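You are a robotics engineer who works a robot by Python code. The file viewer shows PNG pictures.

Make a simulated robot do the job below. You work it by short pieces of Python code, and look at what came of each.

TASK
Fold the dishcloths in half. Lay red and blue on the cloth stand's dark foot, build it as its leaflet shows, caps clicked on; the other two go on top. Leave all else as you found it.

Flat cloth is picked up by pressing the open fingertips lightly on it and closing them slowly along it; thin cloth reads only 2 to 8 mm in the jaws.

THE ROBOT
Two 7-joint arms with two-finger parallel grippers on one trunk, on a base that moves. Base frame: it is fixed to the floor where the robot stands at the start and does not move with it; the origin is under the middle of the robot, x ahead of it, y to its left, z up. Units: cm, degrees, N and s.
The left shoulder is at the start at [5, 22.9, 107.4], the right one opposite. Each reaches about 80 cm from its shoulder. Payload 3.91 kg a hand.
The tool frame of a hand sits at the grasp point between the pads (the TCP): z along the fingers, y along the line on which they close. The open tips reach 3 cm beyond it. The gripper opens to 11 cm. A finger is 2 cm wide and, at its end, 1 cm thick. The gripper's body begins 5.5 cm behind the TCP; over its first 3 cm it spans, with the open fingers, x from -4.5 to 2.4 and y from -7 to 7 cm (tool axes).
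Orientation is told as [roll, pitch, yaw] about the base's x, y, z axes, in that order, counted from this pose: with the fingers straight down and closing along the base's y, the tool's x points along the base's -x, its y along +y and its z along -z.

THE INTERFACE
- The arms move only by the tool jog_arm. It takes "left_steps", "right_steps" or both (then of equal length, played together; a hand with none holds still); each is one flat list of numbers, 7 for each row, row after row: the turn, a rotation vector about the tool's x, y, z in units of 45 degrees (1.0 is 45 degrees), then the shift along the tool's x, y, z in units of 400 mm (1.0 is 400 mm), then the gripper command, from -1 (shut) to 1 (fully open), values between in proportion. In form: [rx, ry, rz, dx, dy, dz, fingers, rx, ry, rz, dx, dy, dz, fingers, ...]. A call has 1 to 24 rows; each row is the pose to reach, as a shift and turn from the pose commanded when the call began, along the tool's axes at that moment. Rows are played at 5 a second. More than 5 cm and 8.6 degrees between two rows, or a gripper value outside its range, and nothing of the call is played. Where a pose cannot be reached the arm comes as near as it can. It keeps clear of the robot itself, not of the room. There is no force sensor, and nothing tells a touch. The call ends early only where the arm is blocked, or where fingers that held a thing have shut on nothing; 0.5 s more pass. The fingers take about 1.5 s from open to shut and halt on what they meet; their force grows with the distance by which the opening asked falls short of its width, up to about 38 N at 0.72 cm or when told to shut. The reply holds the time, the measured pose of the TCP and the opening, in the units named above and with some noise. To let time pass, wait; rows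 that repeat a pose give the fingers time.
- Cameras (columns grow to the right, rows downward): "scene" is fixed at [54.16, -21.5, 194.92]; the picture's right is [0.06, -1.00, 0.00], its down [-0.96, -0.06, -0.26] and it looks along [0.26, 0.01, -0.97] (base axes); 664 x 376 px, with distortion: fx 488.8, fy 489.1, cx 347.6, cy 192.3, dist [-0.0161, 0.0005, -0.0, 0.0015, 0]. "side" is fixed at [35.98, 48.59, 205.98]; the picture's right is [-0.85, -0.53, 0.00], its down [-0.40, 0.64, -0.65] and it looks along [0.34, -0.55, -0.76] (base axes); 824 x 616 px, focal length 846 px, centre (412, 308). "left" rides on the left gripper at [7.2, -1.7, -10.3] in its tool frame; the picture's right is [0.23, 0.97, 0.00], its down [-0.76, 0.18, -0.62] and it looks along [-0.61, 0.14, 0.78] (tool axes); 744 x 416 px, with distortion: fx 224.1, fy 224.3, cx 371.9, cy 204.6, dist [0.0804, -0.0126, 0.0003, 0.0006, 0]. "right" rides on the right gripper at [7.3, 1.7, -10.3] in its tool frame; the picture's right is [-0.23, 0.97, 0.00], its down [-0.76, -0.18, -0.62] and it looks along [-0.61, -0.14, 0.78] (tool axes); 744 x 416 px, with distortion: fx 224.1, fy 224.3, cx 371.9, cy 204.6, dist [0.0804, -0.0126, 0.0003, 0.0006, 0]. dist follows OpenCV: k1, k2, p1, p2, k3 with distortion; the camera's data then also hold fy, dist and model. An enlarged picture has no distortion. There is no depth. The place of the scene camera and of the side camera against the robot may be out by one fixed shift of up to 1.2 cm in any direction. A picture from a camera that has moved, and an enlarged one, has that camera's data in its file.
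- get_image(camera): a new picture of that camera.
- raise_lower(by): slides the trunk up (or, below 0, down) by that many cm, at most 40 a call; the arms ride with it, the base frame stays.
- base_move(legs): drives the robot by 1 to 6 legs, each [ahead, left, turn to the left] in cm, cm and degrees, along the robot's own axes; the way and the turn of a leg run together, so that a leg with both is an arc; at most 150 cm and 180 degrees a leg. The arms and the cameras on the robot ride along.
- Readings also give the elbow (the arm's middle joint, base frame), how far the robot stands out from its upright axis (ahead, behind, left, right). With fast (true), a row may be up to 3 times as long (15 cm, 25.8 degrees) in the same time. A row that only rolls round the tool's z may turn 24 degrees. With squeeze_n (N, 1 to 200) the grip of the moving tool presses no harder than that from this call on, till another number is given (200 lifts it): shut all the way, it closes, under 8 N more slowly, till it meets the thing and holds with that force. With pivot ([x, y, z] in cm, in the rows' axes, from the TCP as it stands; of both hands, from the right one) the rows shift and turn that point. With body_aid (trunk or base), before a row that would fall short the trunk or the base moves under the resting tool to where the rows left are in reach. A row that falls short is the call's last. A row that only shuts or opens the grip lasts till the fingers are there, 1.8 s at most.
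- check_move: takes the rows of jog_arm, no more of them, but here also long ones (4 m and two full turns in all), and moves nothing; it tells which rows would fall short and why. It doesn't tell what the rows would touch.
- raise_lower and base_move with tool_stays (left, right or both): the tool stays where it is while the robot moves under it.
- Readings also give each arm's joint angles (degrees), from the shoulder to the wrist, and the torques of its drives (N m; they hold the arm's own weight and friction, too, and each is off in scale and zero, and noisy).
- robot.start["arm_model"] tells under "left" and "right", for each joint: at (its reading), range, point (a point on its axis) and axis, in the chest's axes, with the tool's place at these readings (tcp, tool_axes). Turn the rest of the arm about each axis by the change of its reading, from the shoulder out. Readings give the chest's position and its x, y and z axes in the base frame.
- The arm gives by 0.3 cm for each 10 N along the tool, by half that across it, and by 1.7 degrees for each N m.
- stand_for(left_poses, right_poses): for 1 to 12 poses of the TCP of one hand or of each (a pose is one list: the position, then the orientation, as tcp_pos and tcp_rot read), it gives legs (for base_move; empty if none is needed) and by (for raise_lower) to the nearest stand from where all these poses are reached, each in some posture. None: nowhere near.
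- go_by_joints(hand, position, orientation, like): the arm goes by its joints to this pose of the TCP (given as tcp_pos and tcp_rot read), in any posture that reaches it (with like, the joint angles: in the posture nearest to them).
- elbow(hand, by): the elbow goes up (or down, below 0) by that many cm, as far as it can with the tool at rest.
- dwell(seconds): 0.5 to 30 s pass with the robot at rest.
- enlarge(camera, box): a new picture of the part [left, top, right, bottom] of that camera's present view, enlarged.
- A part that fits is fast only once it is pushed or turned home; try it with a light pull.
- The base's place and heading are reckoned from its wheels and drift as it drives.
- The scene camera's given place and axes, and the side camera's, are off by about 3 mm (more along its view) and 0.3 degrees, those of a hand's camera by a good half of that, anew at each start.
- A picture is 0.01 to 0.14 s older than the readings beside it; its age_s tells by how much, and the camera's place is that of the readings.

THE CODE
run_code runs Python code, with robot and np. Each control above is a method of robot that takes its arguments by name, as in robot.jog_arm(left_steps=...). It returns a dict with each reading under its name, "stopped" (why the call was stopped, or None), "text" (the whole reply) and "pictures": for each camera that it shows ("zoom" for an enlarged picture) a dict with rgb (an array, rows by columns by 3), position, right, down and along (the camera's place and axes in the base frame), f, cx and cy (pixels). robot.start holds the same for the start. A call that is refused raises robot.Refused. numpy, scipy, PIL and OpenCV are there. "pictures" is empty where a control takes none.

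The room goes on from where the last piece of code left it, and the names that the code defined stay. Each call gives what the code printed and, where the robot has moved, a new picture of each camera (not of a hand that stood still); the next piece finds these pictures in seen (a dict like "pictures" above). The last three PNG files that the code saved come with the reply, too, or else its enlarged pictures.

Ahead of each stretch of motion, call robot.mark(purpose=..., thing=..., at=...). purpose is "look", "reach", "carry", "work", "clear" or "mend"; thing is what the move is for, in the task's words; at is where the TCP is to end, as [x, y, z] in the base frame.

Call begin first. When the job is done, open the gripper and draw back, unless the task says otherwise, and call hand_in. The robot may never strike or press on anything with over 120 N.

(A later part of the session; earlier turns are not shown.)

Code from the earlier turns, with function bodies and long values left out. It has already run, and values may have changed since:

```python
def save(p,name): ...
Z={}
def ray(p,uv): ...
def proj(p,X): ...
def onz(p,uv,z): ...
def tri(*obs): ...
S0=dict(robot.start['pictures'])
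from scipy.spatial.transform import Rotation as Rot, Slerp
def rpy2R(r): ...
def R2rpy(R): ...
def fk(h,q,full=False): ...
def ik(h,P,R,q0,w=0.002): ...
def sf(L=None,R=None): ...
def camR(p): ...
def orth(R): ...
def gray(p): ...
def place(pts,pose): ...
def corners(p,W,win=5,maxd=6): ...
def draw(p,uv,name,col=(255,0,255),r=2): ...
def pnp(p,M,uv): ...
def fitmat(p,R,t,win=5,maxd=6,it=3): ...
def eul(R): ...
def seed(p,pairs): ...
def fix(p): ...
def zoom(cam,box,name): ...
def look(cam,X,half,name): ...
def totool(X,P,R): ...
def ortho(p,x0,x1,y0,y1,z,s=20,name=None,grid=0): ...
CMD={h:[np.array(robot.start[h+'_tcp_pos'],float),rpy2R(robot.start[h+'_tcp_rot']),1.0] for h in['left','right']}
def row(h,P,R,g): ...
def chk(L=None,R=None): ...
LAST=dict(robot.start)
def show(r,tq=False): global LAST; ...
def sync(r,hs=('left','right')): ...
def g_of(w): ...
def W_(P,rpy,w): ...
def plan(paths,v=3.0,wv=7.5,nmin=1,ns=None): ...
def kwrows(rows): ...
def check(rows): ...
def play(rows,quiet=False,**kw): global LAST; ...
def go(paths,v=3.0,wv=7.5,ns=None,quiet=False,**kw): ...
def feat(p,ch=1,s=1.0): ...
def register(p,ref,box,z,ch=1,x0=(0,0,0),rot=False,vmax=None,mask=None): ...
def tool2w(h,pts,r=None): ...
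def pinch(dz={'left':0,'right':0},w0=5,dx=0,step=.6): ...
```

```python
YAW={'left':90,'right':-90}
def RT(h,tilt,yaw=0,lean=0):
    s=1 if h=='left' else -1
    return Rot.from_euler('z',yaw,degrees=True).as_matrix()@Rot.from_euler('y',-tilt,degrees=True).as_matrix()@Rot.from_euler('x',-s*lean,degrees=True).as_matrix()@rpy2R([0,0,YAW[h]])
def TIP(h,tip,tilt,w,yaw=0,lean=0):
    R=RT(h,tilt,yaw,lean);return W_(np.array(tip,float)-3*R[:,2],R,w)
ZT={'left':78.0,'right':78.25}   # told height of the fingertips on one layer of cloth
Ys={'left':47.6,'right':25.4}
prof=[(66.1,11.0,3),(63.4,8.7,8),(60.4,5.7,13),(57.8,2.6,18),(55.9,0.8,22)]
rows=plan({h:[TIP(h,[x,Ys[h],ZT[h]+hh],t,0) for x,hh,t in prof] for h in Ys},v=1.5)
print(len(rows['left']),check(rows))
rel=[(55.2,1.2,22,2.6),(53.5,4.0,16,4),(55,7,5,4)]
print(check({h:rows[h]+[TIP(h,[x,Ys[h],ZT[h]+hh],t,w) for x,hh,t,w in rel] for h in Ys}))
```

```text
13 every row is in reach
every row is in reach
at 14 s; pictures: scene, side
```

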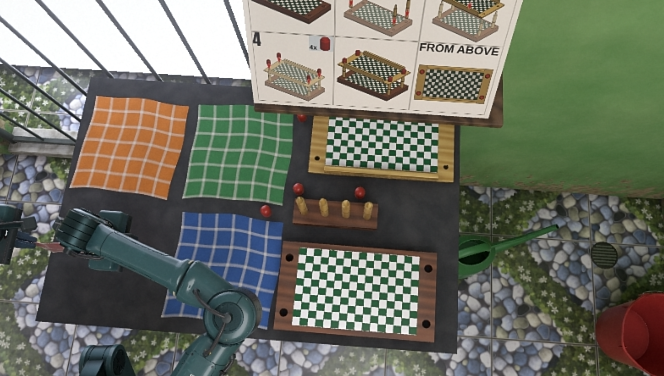

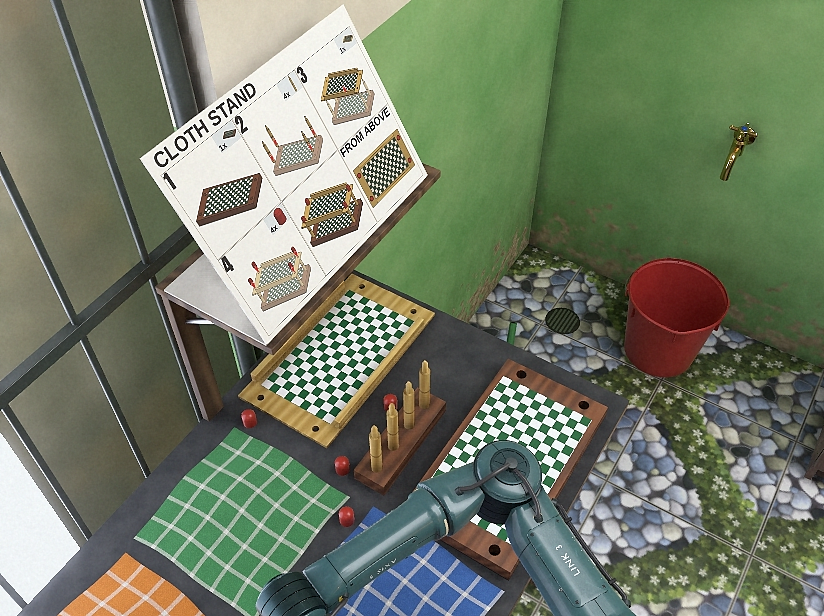

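```python
robot.mark(purpose='work',thing='red dishcloth',at=[54.8,47.6,81.6])
r=play(rows)
```

```text
t 17.1 stopped None base [22.24, 35.61, 0.8] chest [22.35, 35.67, 107.2]
  left [54.76, 47.66, 81.59] [-21.9, -0.1, 90.0] w 0.23 err [-0.02  0.06  0.01] elb [53.19, 75.21, 109.8] 
      q [97.7, 34.8, -117.9, 139.9, -125.9, 77.3, 21.4] tq [7.97, -0.91, 3.18, 0.62, -0.17, 0.36, 0.01]
  right [54.83, 25.5, 81.85] [22.0, 0.1, -90.0] w 0.23 err [0.05 0.1  0.02] elb [53.9, -3.52, 104.6] 
      q [85.3, 36.0, -105.3, 139.4, -127.5, 87.7, 17.9] tq [9.88, -0.56, 5.13, 2.22, -0.32, 0.12, -0.19]
at 17 s; pictures: scene, right, left, side
```

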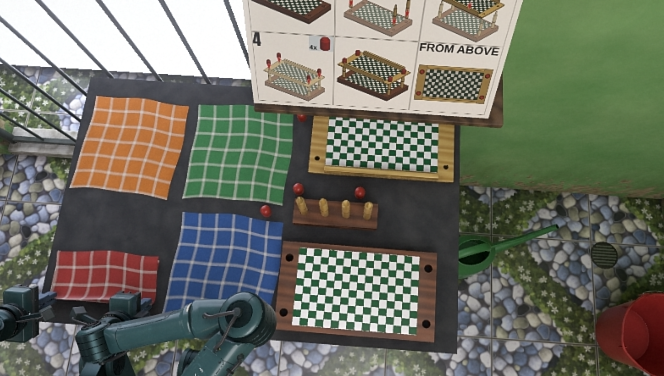

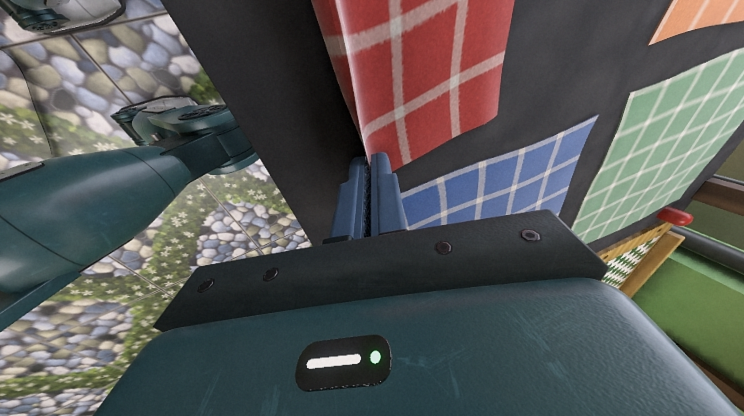

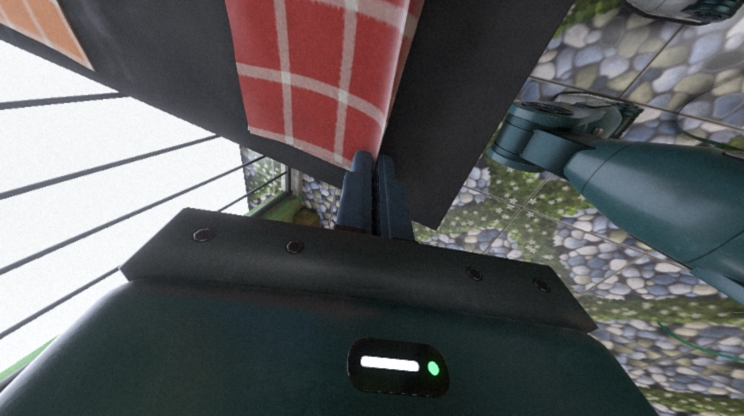

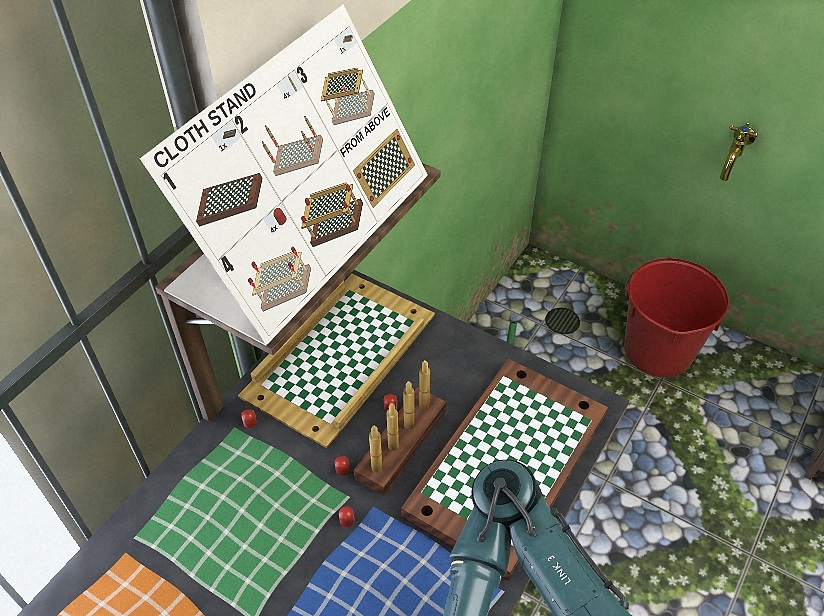

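```python
robot.mark(purpose='clear',thing='red dishcloth',at=[54,47.6,85])
rel=[(55.5,1.1,22,2.2),(54.6,3.8,17,3.6)]
r=go({h:[TIP(h,[x,Ys[h],ZT[h]+hh],t,w) for x,hh,t,w in rel] for h in Ys},ns=[3,3],quiet=True)
robot.mark(purpose='reach',thing='orange dishcloth',at=[86.5,47.6,83.5])
r=go({'left':[TIP('left',[60,47.6,84.5],12,5),TIP('left',[80,47.6,84],12,5),TIP('left',[87.2,47.6,80.8],12,5)],
      'right':[TIP('right',[60,25.5,84.7],12,5),TIP('right',[79,25.8,84.2],12,5),TIP('right',[85.8,25.9,81.0],12,5)]},v=[3,4,2.5])
for h,box in[('left',(82.8,100,36,49)),('right',(82,100,24.5,37))]:
    p=r['pictures'][h];print(h,register(p,Z['c_far'],box,77.85,ch=2,vmax=138))
look('scene',[60,37,78],75,'a');
```

```text
t 21.9 stopped None base [22.24, 35.61, 0.8] chest [22.33, 35.67, 107.44]
  left [86.54, 47.61, 83.7] [-11.8, 0.1, 89.9] w 5.02 err [-0.04  0.01 -0.03] elb [57.71, 63.6, 107.4] 
      q [90.9, 12.1, -104.6, 50.3, -87.3, 70.1, -51.7] tq [12.53, -0.04, 3.08, -0.86, -0.11, -0.14, 0.1]
  right [85.2, 25.89, 83.91] [11.9, 0.1, -89.9] w 4.95 err [ 0.02 -0.01 -0.02] elb [58.09, 6.91, 105.39] 
      q [86.4, 15.3, -93.5, 57.5, -98.8, 75.7, -45.6] tq [17.17, -1.05, 5.85, 1.29, -0.15, -0.22, -0.14]
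Traceback (most recent call last):
  File "code23", line 9, in <module>
    p=r['pictures'][h];print(h,register(p,Z['c_far'],box,77.85,ch=2,vmax=138))
      ~~~~~~~~~~~~~^^^
KeyError: 'left'
at 22 s; pictures: scene, right, left, side
```

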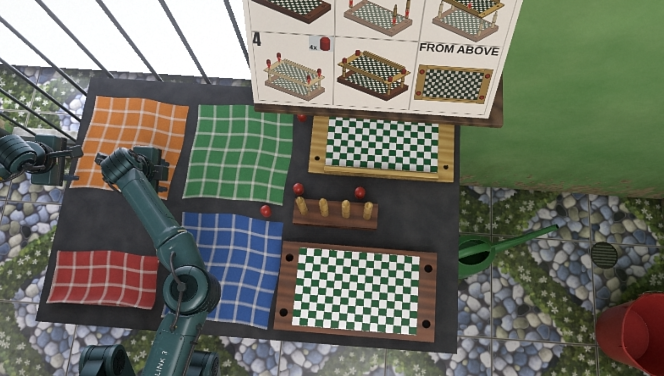

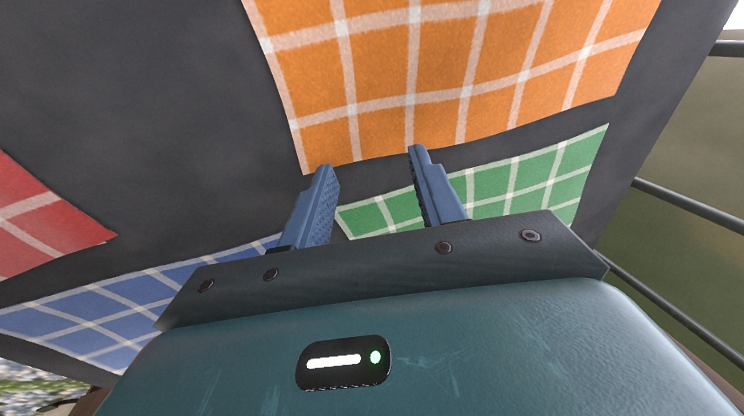

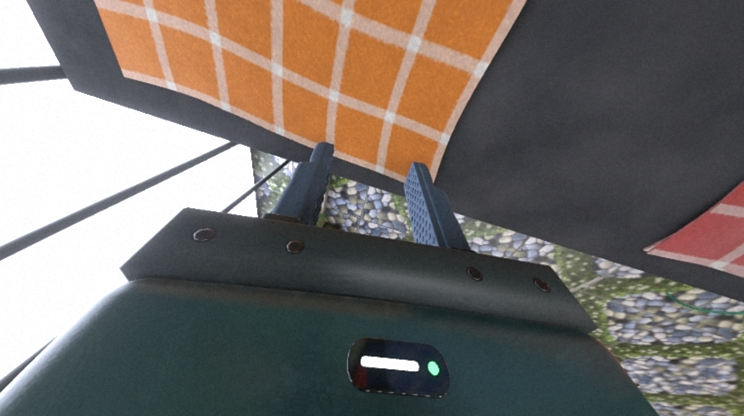

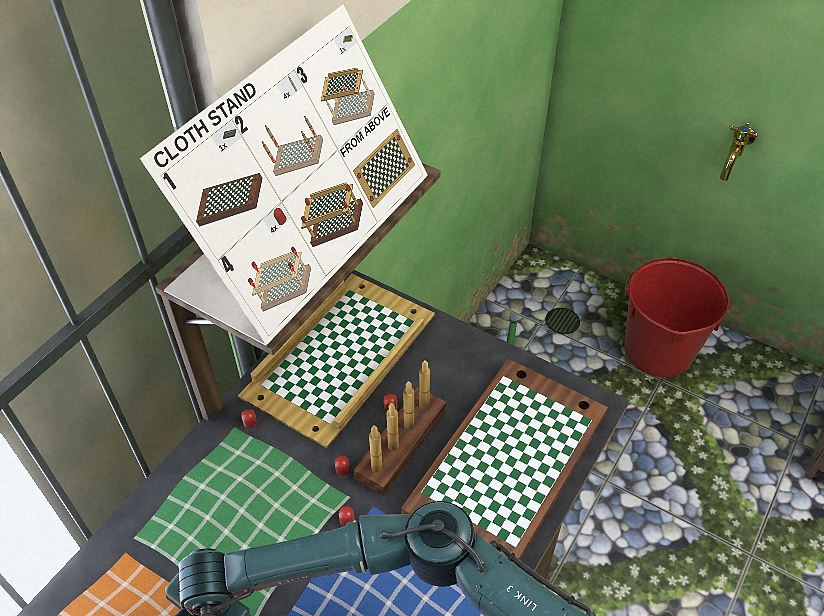

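```python
def pic(c): return fix(robot.get_image(camera=c)['pictures'][c])
for h,box in[('left',(82.8,100,36,49)),('right',(82,100,24.5,37))]:
    print(h,register(seen[h],Z['c_far'],box,77.85,ch=2,vmax=138))
z=look('scene',[60,37,78],75,'a');ortho(z,48,72,20,54,78.1,24,'b.png',5);
```

```text
left (array([ 0.13,  0.07, -0.14,  0.  ,  0.  ,  0.  ]), 0.17682140136892008)
right (array([0.09, 0.52, 0.14, 0.  , 0.  , 0.  ]), 0.25204943495162613)
at 22 s; pictures: a.png, b.png
```

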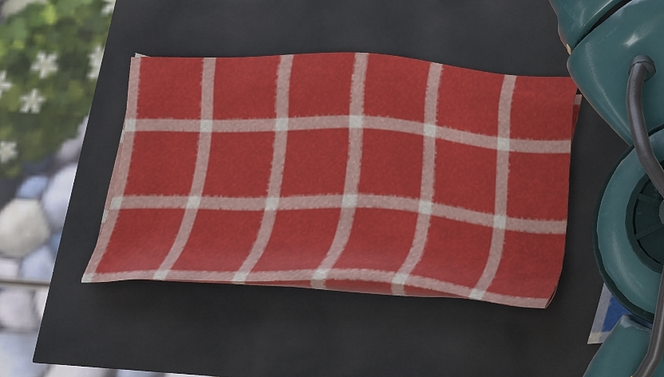

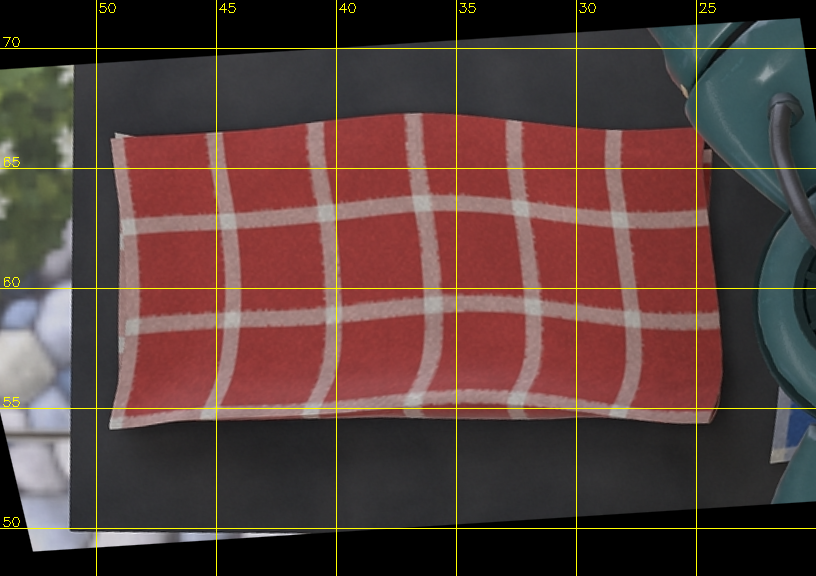

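```python
robot.mark(purpose='reach',thing='orange dishcloth',at=[86.6,48.2,81.2])
r=go({'left':[TIP('left',[87.2,48.2,78.33],12,5)],'right':[TIP('right',[85.8,26.5,78.77],12,5)]},ns=[4])
e=[r[h+'_tcp_pos'][2]-CMD[h][0][2] for h in['left','right']];print(e)
if min(e)>0.07 and max(e)<0.5:
    robot.mark(purpose='work',thing='orange dishcloth',at=[73.6,47.7,81.3])
    r=go({'left':[TIP('left',[74.2,47.6,78.45],12,5)],'right':[TIP('right',[74.4,25.8,78.76],12,5)]},v=1.3)
```

```text
t 23.0 stopped None base [22.24, 35.6, 0.8] chest [22.26, 35.65, 107.46]
  left [86.58, 48.14, 81.56] [-11.9, 0.1, 89.9] w 4.98 err [ 0.   -0.06  0.3 ] elb [57.71, 63.6, 106.19] 
      q [88.7, 12.1, -105.1, 49.2, -88.1, 68.0, -52.4] tq [10.42, 0.59, 2.37, -0.82, -0.18, 0.06, -0.02]
  right [85.23, 26.42, 81.92] [12.0, 0.1, -90.0] w 4.95 err [ 0.05 -0.08  0.22] elb [58.1, 7.69, 104.4] 
      q [84.5, 13.9, -94.1, 55.5, -99.7, 73.8, -45.6] tq [14.65, -2.27, 4.97, 1.44, 0.25, -0.26, -0.17]
[np.float64(0.2955571977985869), np.float64(0.21555719779858862)]
t 25.6 stopped None base [22.24, 35.61, 0.8] chest [22.31, 35.68, 107.43]
  left [73.83, 47.63, 81.65] [-12.4, 0.1, 90.0] w 4.92 err [0.25 0.03 0.27] elb [54.99, 72.0, 109.79] 
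      q [96.4, 28.2, -111.8, 93.6, -97.4, 65.6, -22.7] tq [8.5, -0.86, 2.69, 0.96, 1.04, 0.45, 0.09]
  right [74.0, 25.88, 81.95] [12.2, 0.1, -90.0] w 4.88 err [0.22 0.08 0.26] elb [55.81, -0.21, 105.39] 
      q [86.3, 29.2, -97.5, 93.1, -105.2, 75.9, -22.4] tq [11.43, -1.25, 4.63, 2.11, 0.73, 0.37, -0.17]
at 26 s; pictures: scene, right, left, side
```

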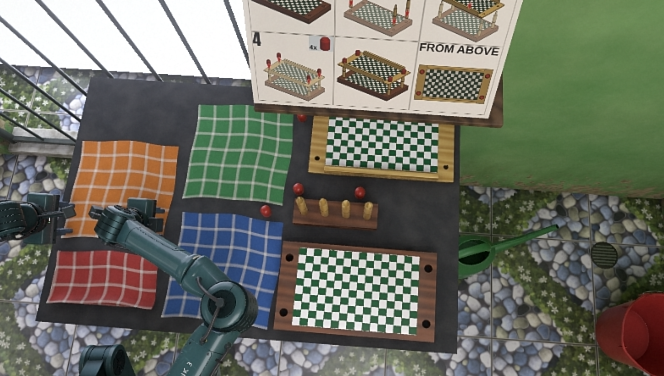

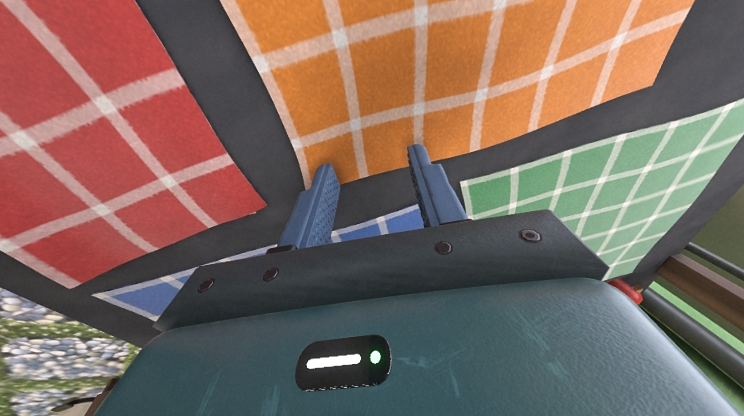

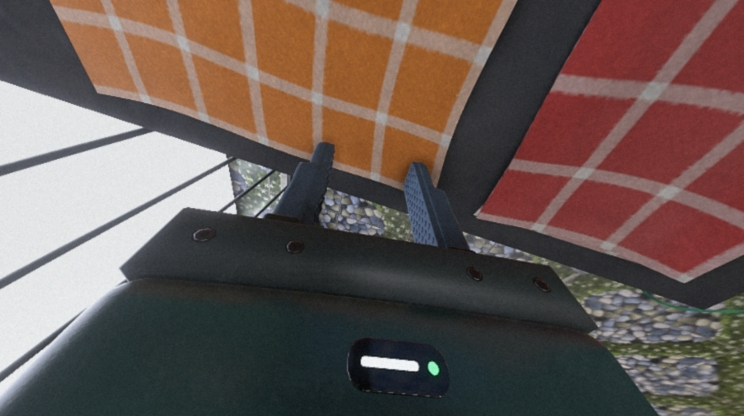

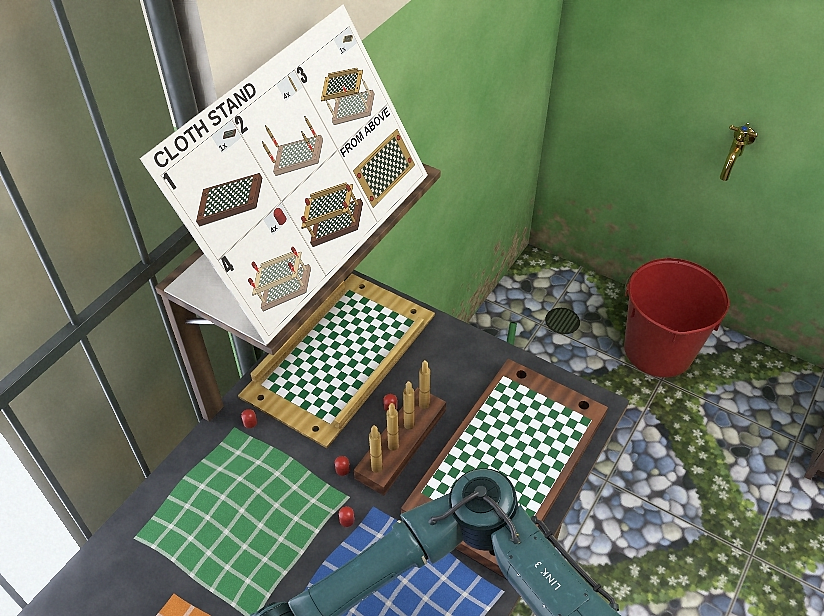

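```python
z=look('scene',[82,37,78],105,'o_ref');ortho(z,66,98,20,54,77.85,22,'b.png',5)
for h,box in[('left',(70.5,92,37,48.5)),('right',(70.5,92,24.8,37))]:
    print(h,register(seen[h],z,(78,92)+box[2:],77.85,ch=2,vmax=138))
```

```text
left (array([ 0.22,  0.04, -0.09,  0.  ,  0.  ,  0.  ]), 0.28449294896630295)
right (array([0.08, 0.54, 0.28, 0.  , 0.  , 0.  ]), 0.6678340137921661)
at 26 s; pictures: o_ref.png, b.png
```

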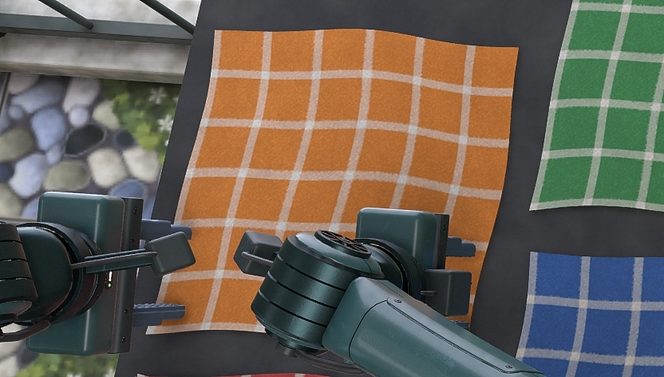

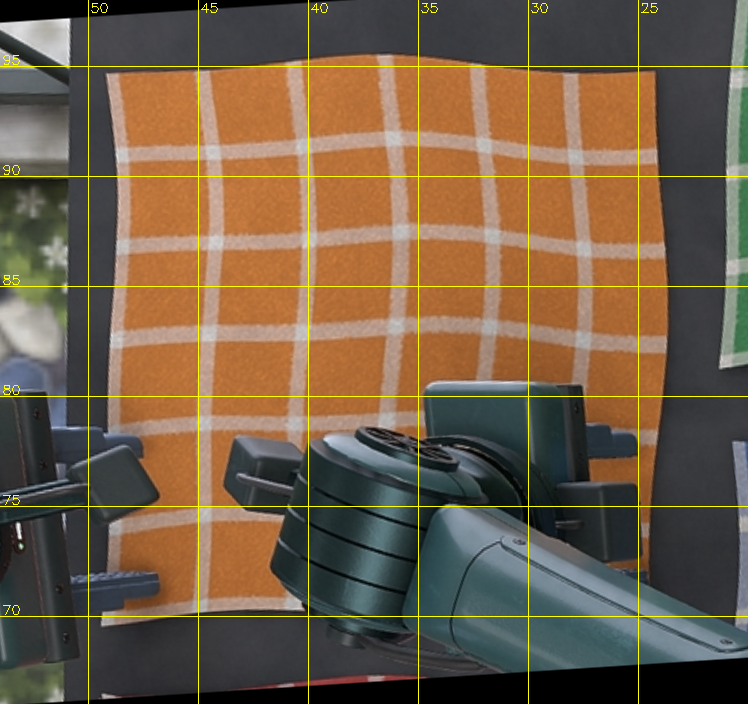

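```python
robot.mark(purpose='reach',thing='orange dishcloth',at=[82.25,47.7,80.65])
r=go({'left':[TIP('left',[74.6,47.6,79.6],10,5),TIP('left',[81.6,47.7,79.4],0,5),TIP('left',[82.25,47.7,77.66],0,5)],
      'right':[TIP('right',[74.8,25.8,79.9],10,5),TIP('right',[81.6,25.7,79.8],0,5),TIP('right',[82.15,25.7,78.04],0,5)]},ns=[2,3,3])
e=[r[h+'_tcp_pos'][2]-CMD[h][0][2] for h in['left','right']];print(e)
if min(e)>0.1 and max(e)<0.5:
    robot.mark(purpose='work',thing='orange dishcloth',at=[82.25,47.7,80.7])
    r=pinch({'left':e[0]-.25,'right':e[1]-.25})
```

```text
t 27.5 stopped None base [22.24, 35.61, 0.8] chest [22.25, 35.68, 107.45]
  left [82.21, 47.73, 80.93] [0.0, 0.0, 90.1] w 4.98 err [-0.04  0.03  0.27] elb [57.69, 63.69, 106.39] 
      q [89.0, 12.3, -105.9, 50.8, -80.4, 76.9, -53.1] tq [10.33, -1.16, 2.4, -0.86, 0.12, -0.05, 0.07]
  right [82.14, 25.71, 81.27] [0.2, 0.1, -90.1] w 4.95 err [-0.01  0.01  0.23] elb [58.12, 8.0, 104.19] 
      q [84.2, 13.4, -93.8, 52.6, -91.4, 82.2, -49.7] tq [15.27, -1.07, 4.65, 1.16, 0.13, -0.07, -0.12]
[np.float64(0.27000000000001023), np.float64(0.22999999999998977)]
t 31.3 stopped None base [22.24, 35.61, 0.8] chest [22.26, 35.67, 107.43]
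  left [82.3, 47.68, 80.93] [0.0, 0.0, 90.0] w 0.23 err [ 0.05 -0.02  0.25] elb [57.7, 63.61, 106.3] 
      q [88.9, 12.0, -105.8, 50.3, -80.3, 77.0, -53.4] tq [10.62, -1.24, 2.35, -0.95, 0.23, -0.05, 0.04]
  right [82.22, 25.73, 81.25] [0.1, -0.2, -89.8] w 0.23 err [0.07 0.03 0.23] elb [58.21, 8.3, 104.19] 
      q [84.2, 12.8, -93.9, 51.8, -91.4, 82.5, -50.2] tq [15.42, -2.03, 4.89, 1.49, 0.21, -0.03, -0.1]
at 31 s; pictures: scene, right, left, side
```

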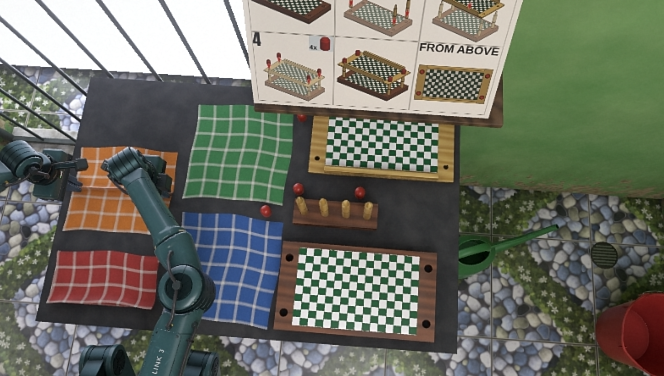

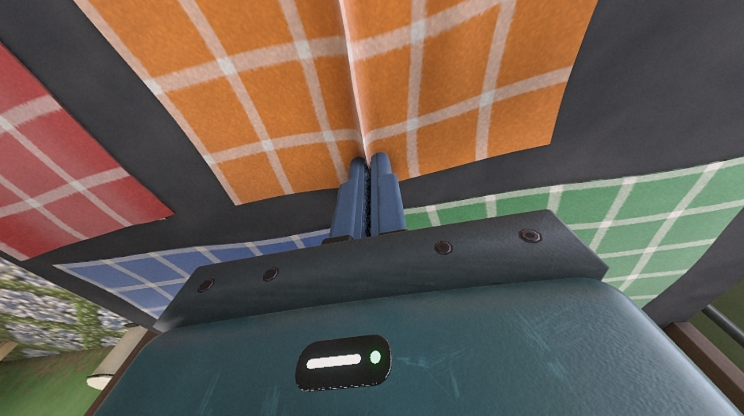

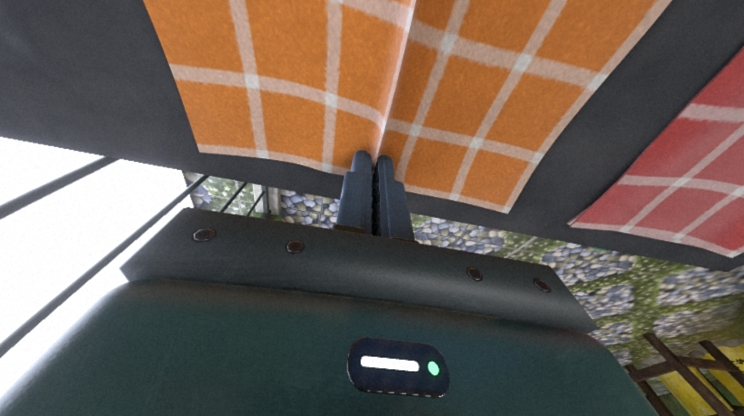

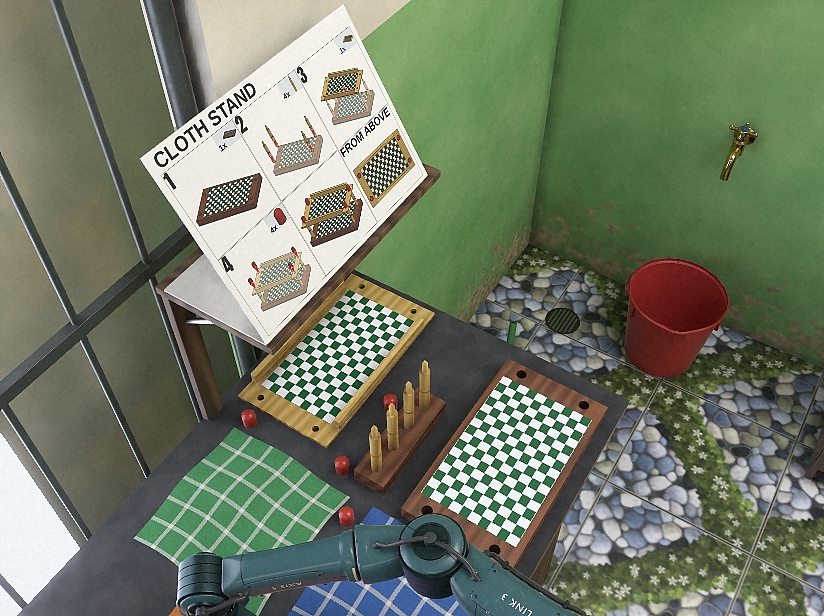

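```python
def laydown(x0,Ys,Zs,tilt=32,dxs=None,release=True,v=1.5):
    """x0: where the hanging edge lands; the fold ends about 12.3 nearer"""
    dxs=dxs or {h:0 for h in Ys}
    prof=[(0,11.0,.12),(-2.7,8.7,.35),(-5.7,5.7,.6),(-8.4,2.7,.82),(-10.4,0.95,1)]
    return {h:[TIP(h,[x0+dxs[h]+x,Ys[h],Zs[h]+hh],t*tilt,0) for x,hh,t in prof] for h in Ys}
def letgo(x0,Ys,Zs,tilt=32,dxs=None):
    dxs=dxs or {h:0 for h in Ys}
    prof=[(-11.0,1.35,1,2.2),(-12.4,3.8,.8,3.6)]
    return {h:[TIP(h,[x0+dxs[h]+x,Ys[h],Zs[h]+hh],t*tilt,w) for x,hh,t,w in prof] for h in Ys}
Ys={'left':47.7,'right':25.7};Zs={'left':77.95,'right':78.25}
robot.mark(purpose='work',thing='orange dishcloth',at=[70.5,47.7,81.5])
r=go({h:[TIP(h,[82.25,Ys[h],Zs[h]+3],0,0),TIP(h,[82.9,Ys[h],Zs[h]+12.6],2,0)] for h in Ys},v=[1.3,1.9],quiet=True)
print(r['left_gripper_width'],r['right_gripper_width'])
save(pic('left'),'a.png')
if min(r['left_gripper_width'],r['right_gripper_width'])>0.12:
    r=go(laydown(82.5,Ys,Zs),v=1.6,quiet=True)
    robot.mark(purpose='clear',thing='orange dishcloth',at=[68.8,47.7,84.5])
    r=go(letgo(82.5,Ys,Zs),ns=[3,3])
```

```text
0.23 0.23
t 38.8 stopped None base [22.24, 35.61, 0.8] chest [22.34, 35.68, 107.45]
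  left [68.8, 47.72, 84.41] [-25.4, 0.3, 89.9] w 3.6 err [-0.    0.02 -0.05] elb [53.11, 74.89, 112.29] 
      q [102.3, 34.2, -115.5, 115.9, -116.0, 65.9, -0.9] tq [9.18, -1.25, 4.01, -0.56, -0.27, 0.1, 0.02]
  right [68.88, 25.7, 84.72] [25.5, -0.2, -89.9] w 3.6 err [ 0.08  0.   -0.04] elb [54.2, -3.2, 106.99] 
      q [89.7, 35.4, -100.4, 115.6, -120.6, 77.8, -3.9] tq [12.61, -1.59, 7.16, 0.91, -0.24, -0.06, -0.19]
at 39 s; pictures: scene, right, left, side, a.png
```

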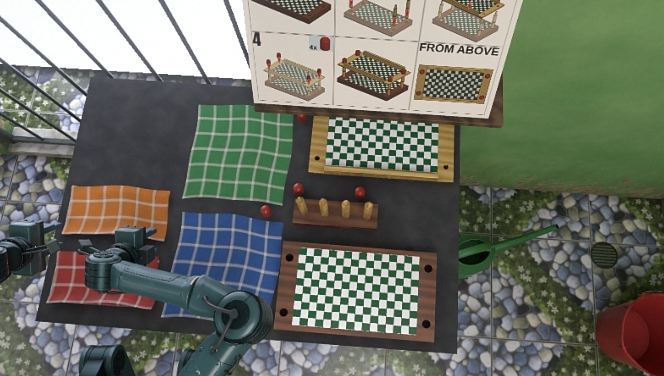

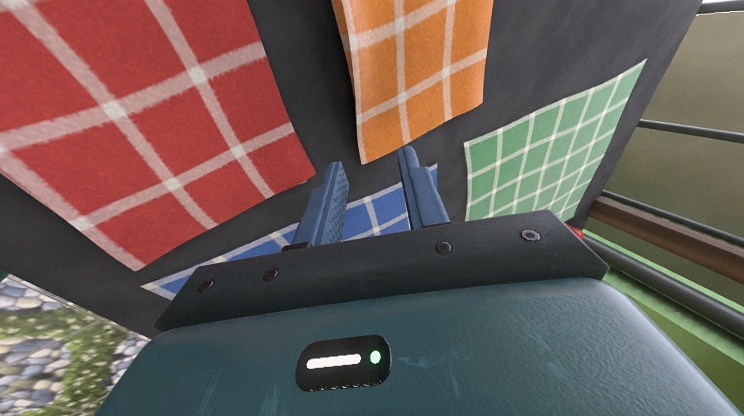

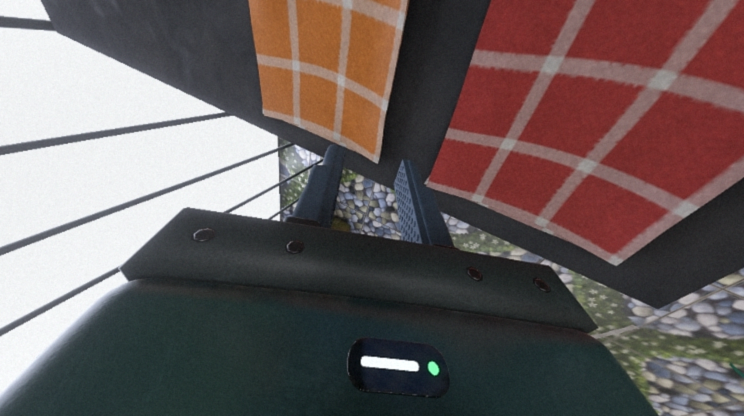

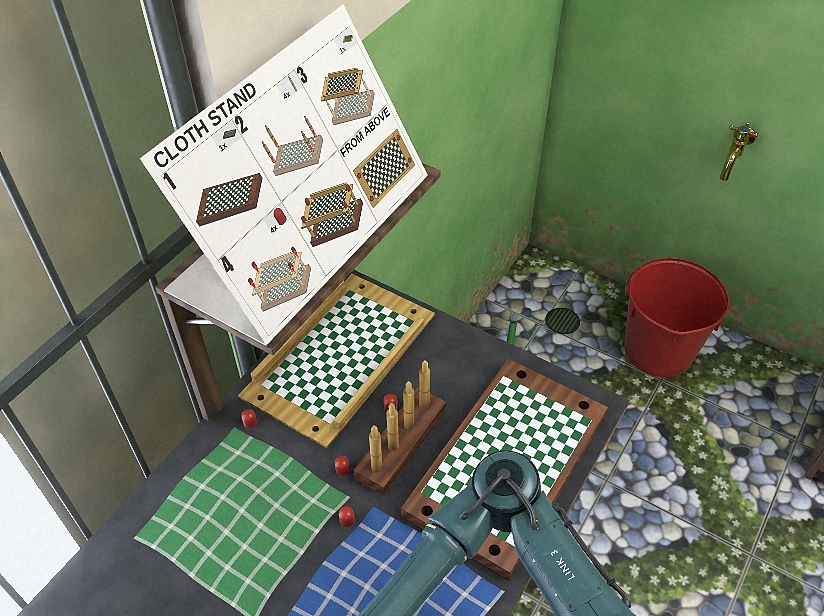

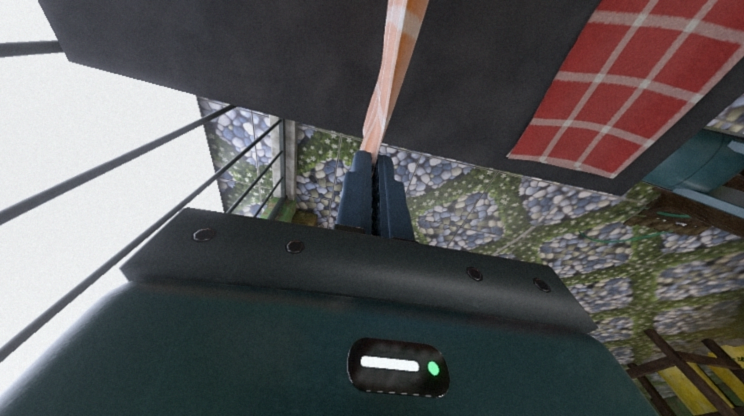

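```python
def handcam(h,P,rpy):
    p=dict(S0[h]);R0_=rpy2R(robot.start[h+'_tcp_rot']);P0=np.array(robot.start[h+'_tcp_pos']);R=rpy2R(rpy);G=R@R0_.T
    p['position']=G@(np.array(p['position'])-P0)+P
    for k in['right','down','along']: p[k]=G@np.array(p[k])
    return p
cA=handcam('left',np.array([54.76,47.66,81.59]),[-21.9,-.1,90]);cB=handcam('left',np.array([66.5,47.64,93.72]),[0,-.2,89.9]);cC=handcam('left',np.array([65.33,47.7,84.0]),[-.1,.2,89.9])
for uv in[(640,110),(560,95),(492,150),(520,105),(630,5),(740,15),(570,170)]:
    print(uv,[onz(cA,uv,z) for z in(0,20,40)])
print('fork tip',tri((cB,(620,118)),(cC,(683,140))))
zs=look('scene',[76,37,78],75,'a')
ortho(zs,66,86,20,54,78.1,22,'b.png',5)
zoom('right',[290,0,520,170],'c')
print(sf([[91,19.3,81,0,0,90]],[[91,-2.8,81,0,0,-90]]),sf([[88,19.3,81,0,0,90]],[[88,-2.8,81,0,0,-90]]),sf([[85,19.3,81,0,0,90]],[[85,-2.8,81,0,0,-90]]),sf([[85,29.3,81,0,0,90]],[[85,7.2,81,0,0,-90]]))
```

```text
(640, 110) [array([ 7.22, 44.51,  0.  ]), array([17.08, 43.63, 20.  ]), array([26.94, 42.75, 40.  ])]
(560, 95) [array([26.28, 45.77,  0.  ]), array([31.98, 44.61, 20.  ]), array([37.69, 43.46, 40.  ])]
(492, 150) [array([34.14, 66.34,  0.  ]), array([38.14, 60.7 , 20.  ]), array([42.13, 55.06, 40.  ])]
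(520, 105) [array([34.31, 50.84,  0.  ]), array([38.27, 48.58, 20.  ]), array([42.22, 46.31, 40.  ])]
(630, 5) [array([25.53, 26.13,  0.  ]), array([31.4 , 29.25, 20.  ]), array([37.27, 32.38, 40.  ])]
(740, 15) [array([ 6.01, 24.36,  0.  ]), array([16.13, 27.87, 20.  ]), array([26.26, 31.38, 40.  ])]
(570, 170) [array([ 9.69, 64.54,  0.  ]), array([19.02, 59.29, 20.  ]), array([28.34, 54.04, 40.  ])]
fork tip (array([27.26, 44.2 , 65.82]), [0.15, 0.15])
([[7.5, -30.0, 0.0]], -10.0) ([[7.5, -30.0, 0.0]], -10.0) ([[7.5, -30.0, 0.0]], -10.0) ([[7.5, -30.0, 0.0]], -10.0)
at 39 s; pictures: scene, side, a.png, b.png, c.png
```

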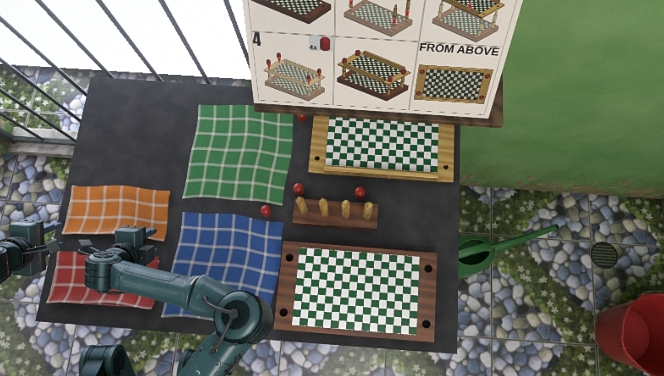

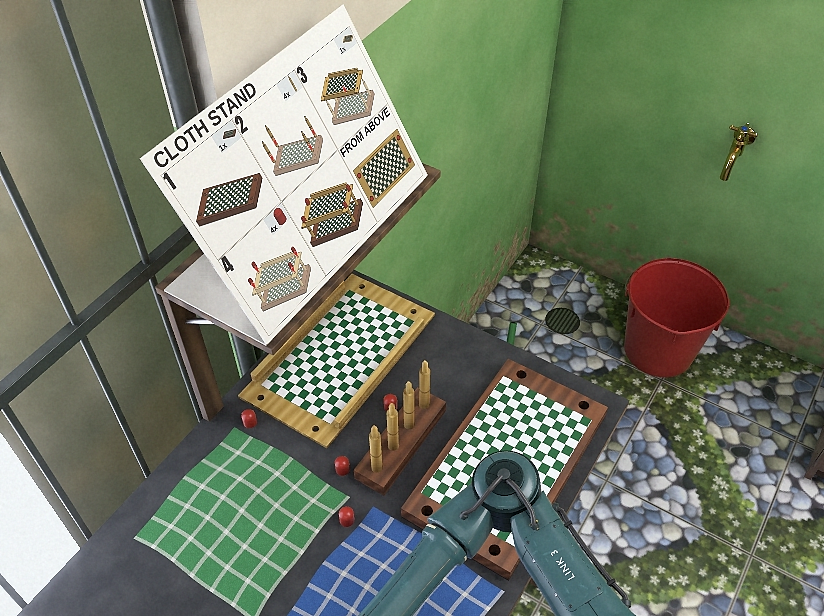

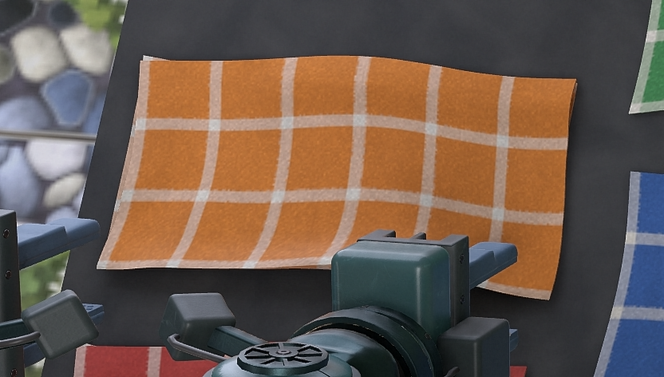

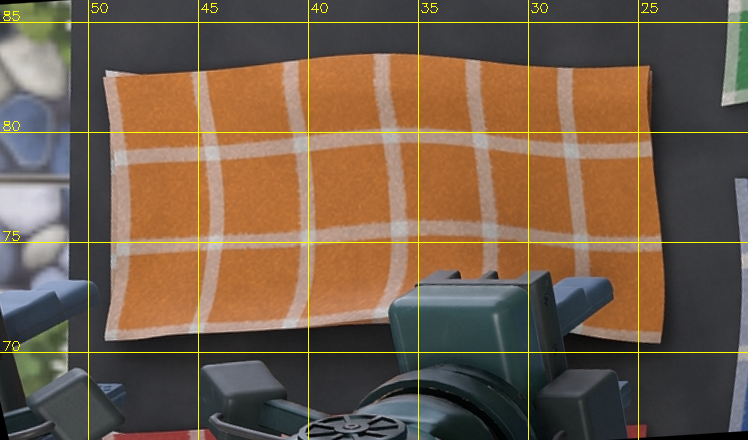

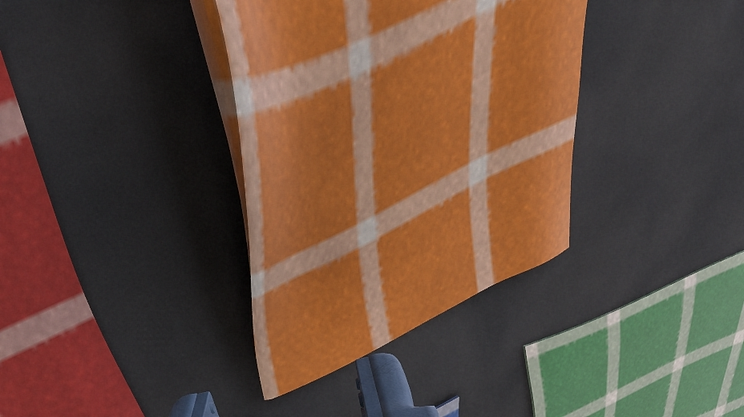

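```python
print('fold corner',tri(('a',(551,299)),('c',(266,400))),'free corner',tri(('a',(577,80)),('c',(569,247))))
# rough clearance model
def boxpts(x,y,z,s=1.0):
    g=np.stack(np.meshgrid(*[np.linspace(a,b,max(2,int((b-a)/s)+1)) for a,b in(x,y,z)],indexing='ij'),-1).reshape(-1,3)
    lo=np.array([x[0],y[0],z[0]]);hi=np.array([x[1],y[1],z[1]])
    return g[(np.isclose(g,lo)|np.isclose(g,hi)).any(1)]
def sph(c,r,n=150):
    i=np.arange(n)+.5;ph=np.arccos(1-2*i/n);th=np.pi*(1+5**.5)*i
    return np.array(c)+r*np.stack([np.cos(th)*np.sin(ph),np.sin(th)*np.sin(ph),np.cos(ph)],1)
def handpts(h,w):
    s=-1 if h=='left' else 1
    return np.vstack([boxpts((-4.7,2.4),(-7,7),(-8.5,-5.5)),boxpts((-2.4,2.4),(-5.5,5.5),(-13,-8.5)),boxpts((-4.3,4.3),(-4.3,4.3),(-16,-13)),sph([0,0,-19],5.6),
      boxpts((5.8,9.8),(s*1.7-1.8,s*1.7+1.8),(-13.5,-9)),
      *[boxpts((-1,1),sorted((k*w/2,k*(w/2+1))),(0,3),.5) for k in(-1,1)],*[boxpts((-1,1),sorted((k*w/2,k*(w/2+1.8))),(-5.5,0),.7) for k in(-1,1)]])
OBS={'ledge':((91,125),(-50,-2.2),(111.6,150)),'capA':((83.9,86.4),(-8.6,-6),(77,80.8)),'capB':((84,86.5),(-23.7,-21.2),(77,80.8)),'capC':((77.9,80.4),(-1.25,1.25),(77,80.8)),'capD':((103.3,105.9),(-7.8,-5.2),(77,80.8)),
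 'rack':((76.3,82.4),(-27,-6.9),(77,80.8)),'foot':((51.4,71.9),(-41.2,-4.8),(77,81.1)),'shelf':((89.6,110),(-45.4,-9.2),(77,80.9))}
for i,y in enumerate([-9.45,-14.44,-19.41,-24.35]): OBS['post%d'%(i+1)]=((78.5,80.5),(y-1,y+1),(77,93.6))
def clear(rows,skip=(),lim=3.0):
    out={}
    for h,ws in rows.items():
        for P,R,g in ws:
            X=handpts(h,(g+1)*5.5)@R.T+P
            for k,b in OBS.items():
                if k in skip: continue
                b=np.array(b);d=np.linalg.norm(np.maximum(0,np.maximum(b[:,0]-X,X-b[:,1])),axis=1).min()
                if d<lim: out[h+':'+k]=round(min(d,out.get(h+':'+k,9)),1)
    return out
robot.mark(purpose='reach',thing='green dishcloth',at=[93.8,19.3,81])
r=go({'left':[TIP('left',[76,53,86],8,5)],'right':[TIP('right',[76,31,86.2],8,5)]},v=2.6,quiet=True)
a=np.radians(r['robot x, y, heading'][2]);d=np.array([31.2,5.5])-r['robot x, y, heading'][:2]
r=robot.base_move(legs=[[float(d[0]*np.cos(a)+d[1]*np.sin(a)),float(-d[0]*np.sin(a)+d[1]*np.cos(a)),0]]);sync(r);show(r)
```

```text
fold corner (array([70.67, 24.03, 77.81]), [0.17, 0.17]) free corner (array([83.24, 24.73, 77.92]), [0.32, 0.32])
t 45.1 stopped stopped in leg 1: the robot was blocked (the scanner: something stands in the base's way); the commanded pose is now the measured one base [25.08, 26.46, 0.8] chest [24.96, 26.6, 107.45]
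  left [78.31, 43.95, 88.94] [-7.8, 0.1, 89.9] w 4.98 err [0. 0. 0.] elb [55.6, 65.69, 113.2] 
      q [103.9, 34.1, -109.6, 88.9, -84.4, 73.8, -37.6] tq [10.46, -1.04, 4.34, -1.31, 0.05, 0.05, 0.03]
  right [78.29, 21.95, 89.14] [7.9, -0.2, -89.9] w 5.02 err [0. 0. 0.] elb [60.42, -3.9, 108.7] 
      q [92.5, 18.6, -92.6, 81.2, -94.5, 85.2, -26.5] tq [15.51, -1.26, 6.96, 0.53, -0.03, -0.12, -0.21]
at 45 s; pictures: scene, right, left, side
```

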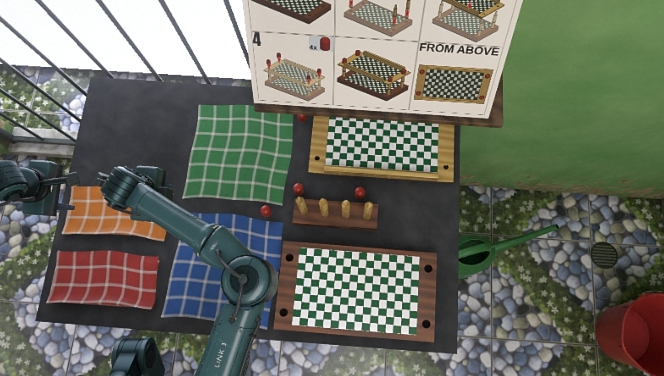

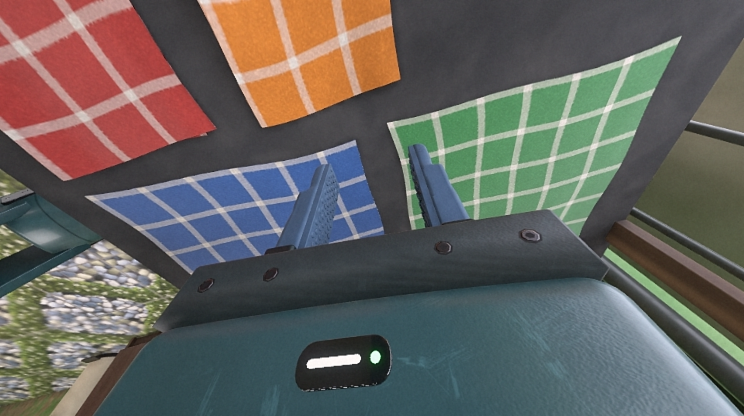

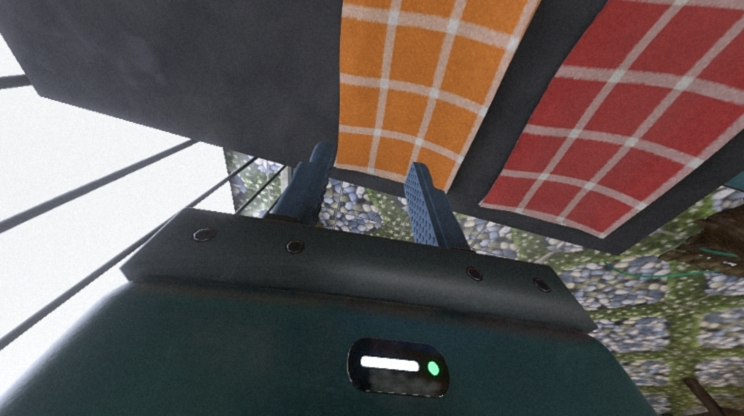

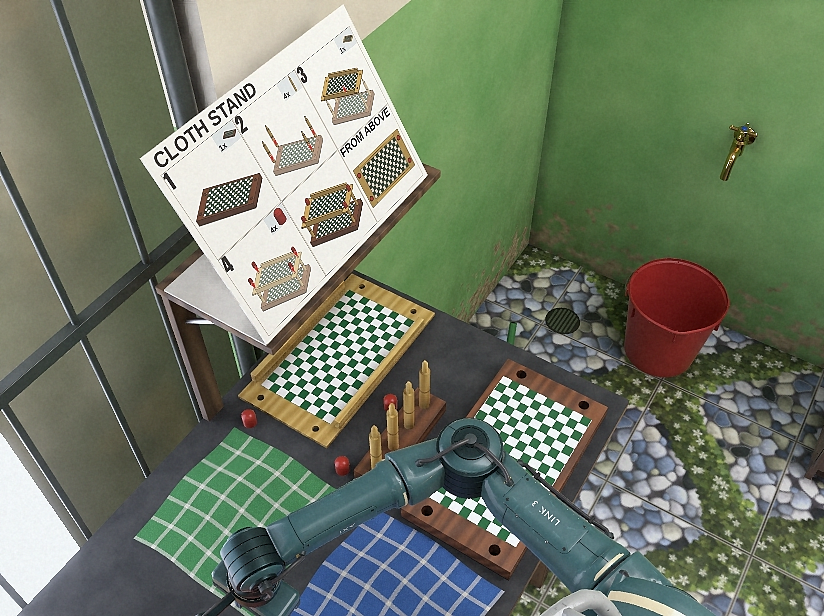

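```python
def drive(*pts,turn=0,**kw):
    x,y,a=LAST['robot x, y, heading'];a=np.radians(a);legs=[];cur=np.array([x,y])
    for p in pts:
        d=np.array(p)-cur;legs.append([float(d[0]*np.cos(a)+d[1]*np.sin(a)),float(-d[0]*np.sin(a)+d[1]*np.cos(a)),0.0]);cur=np.array(p)
    if turn: legs[-1][2]=float(turn)
    r=robot.base_move(legs=legs,**kw);sync(r);show(r);return r
robot.mark(purpose='reach',thing='green dishcloth',at=[93.8,19.3,81])
r=drive((24.8,15),(31.2,5.0))
```

```text
t 47.8 stopped None base [31.09, 4.2, 0.6] chest [31.26, 4.14, 107.45]
  left [84.5, 21.63, 88.92] [-7.8, 0.0, 90.0] w 4.98 err [0. 0. 0.] elb [61.8, 43.4, 113.2] 
      q [103.9, 34.0, -109.6, 88.9, -84.3, 73.9, -37.6] tq [10.62, -0.96, 4.16, -1.36, 0.02, 0.11, 0.04]
  right [84.55, -0.41, 89.11] [7.8, -0.1, -89.8] w 5.02 err [0. 0. 0.] elb [66.6, -26.19, 108.6] 
      q [92.5, 18.7, -92.6, 81.1, -94.5, 85.1, -26.6] tq [15.95, -1.32, 7.09, 0.81, 0.02, -0.12, -0.1]
at 48 s; pictures: scene, right, left, side
```

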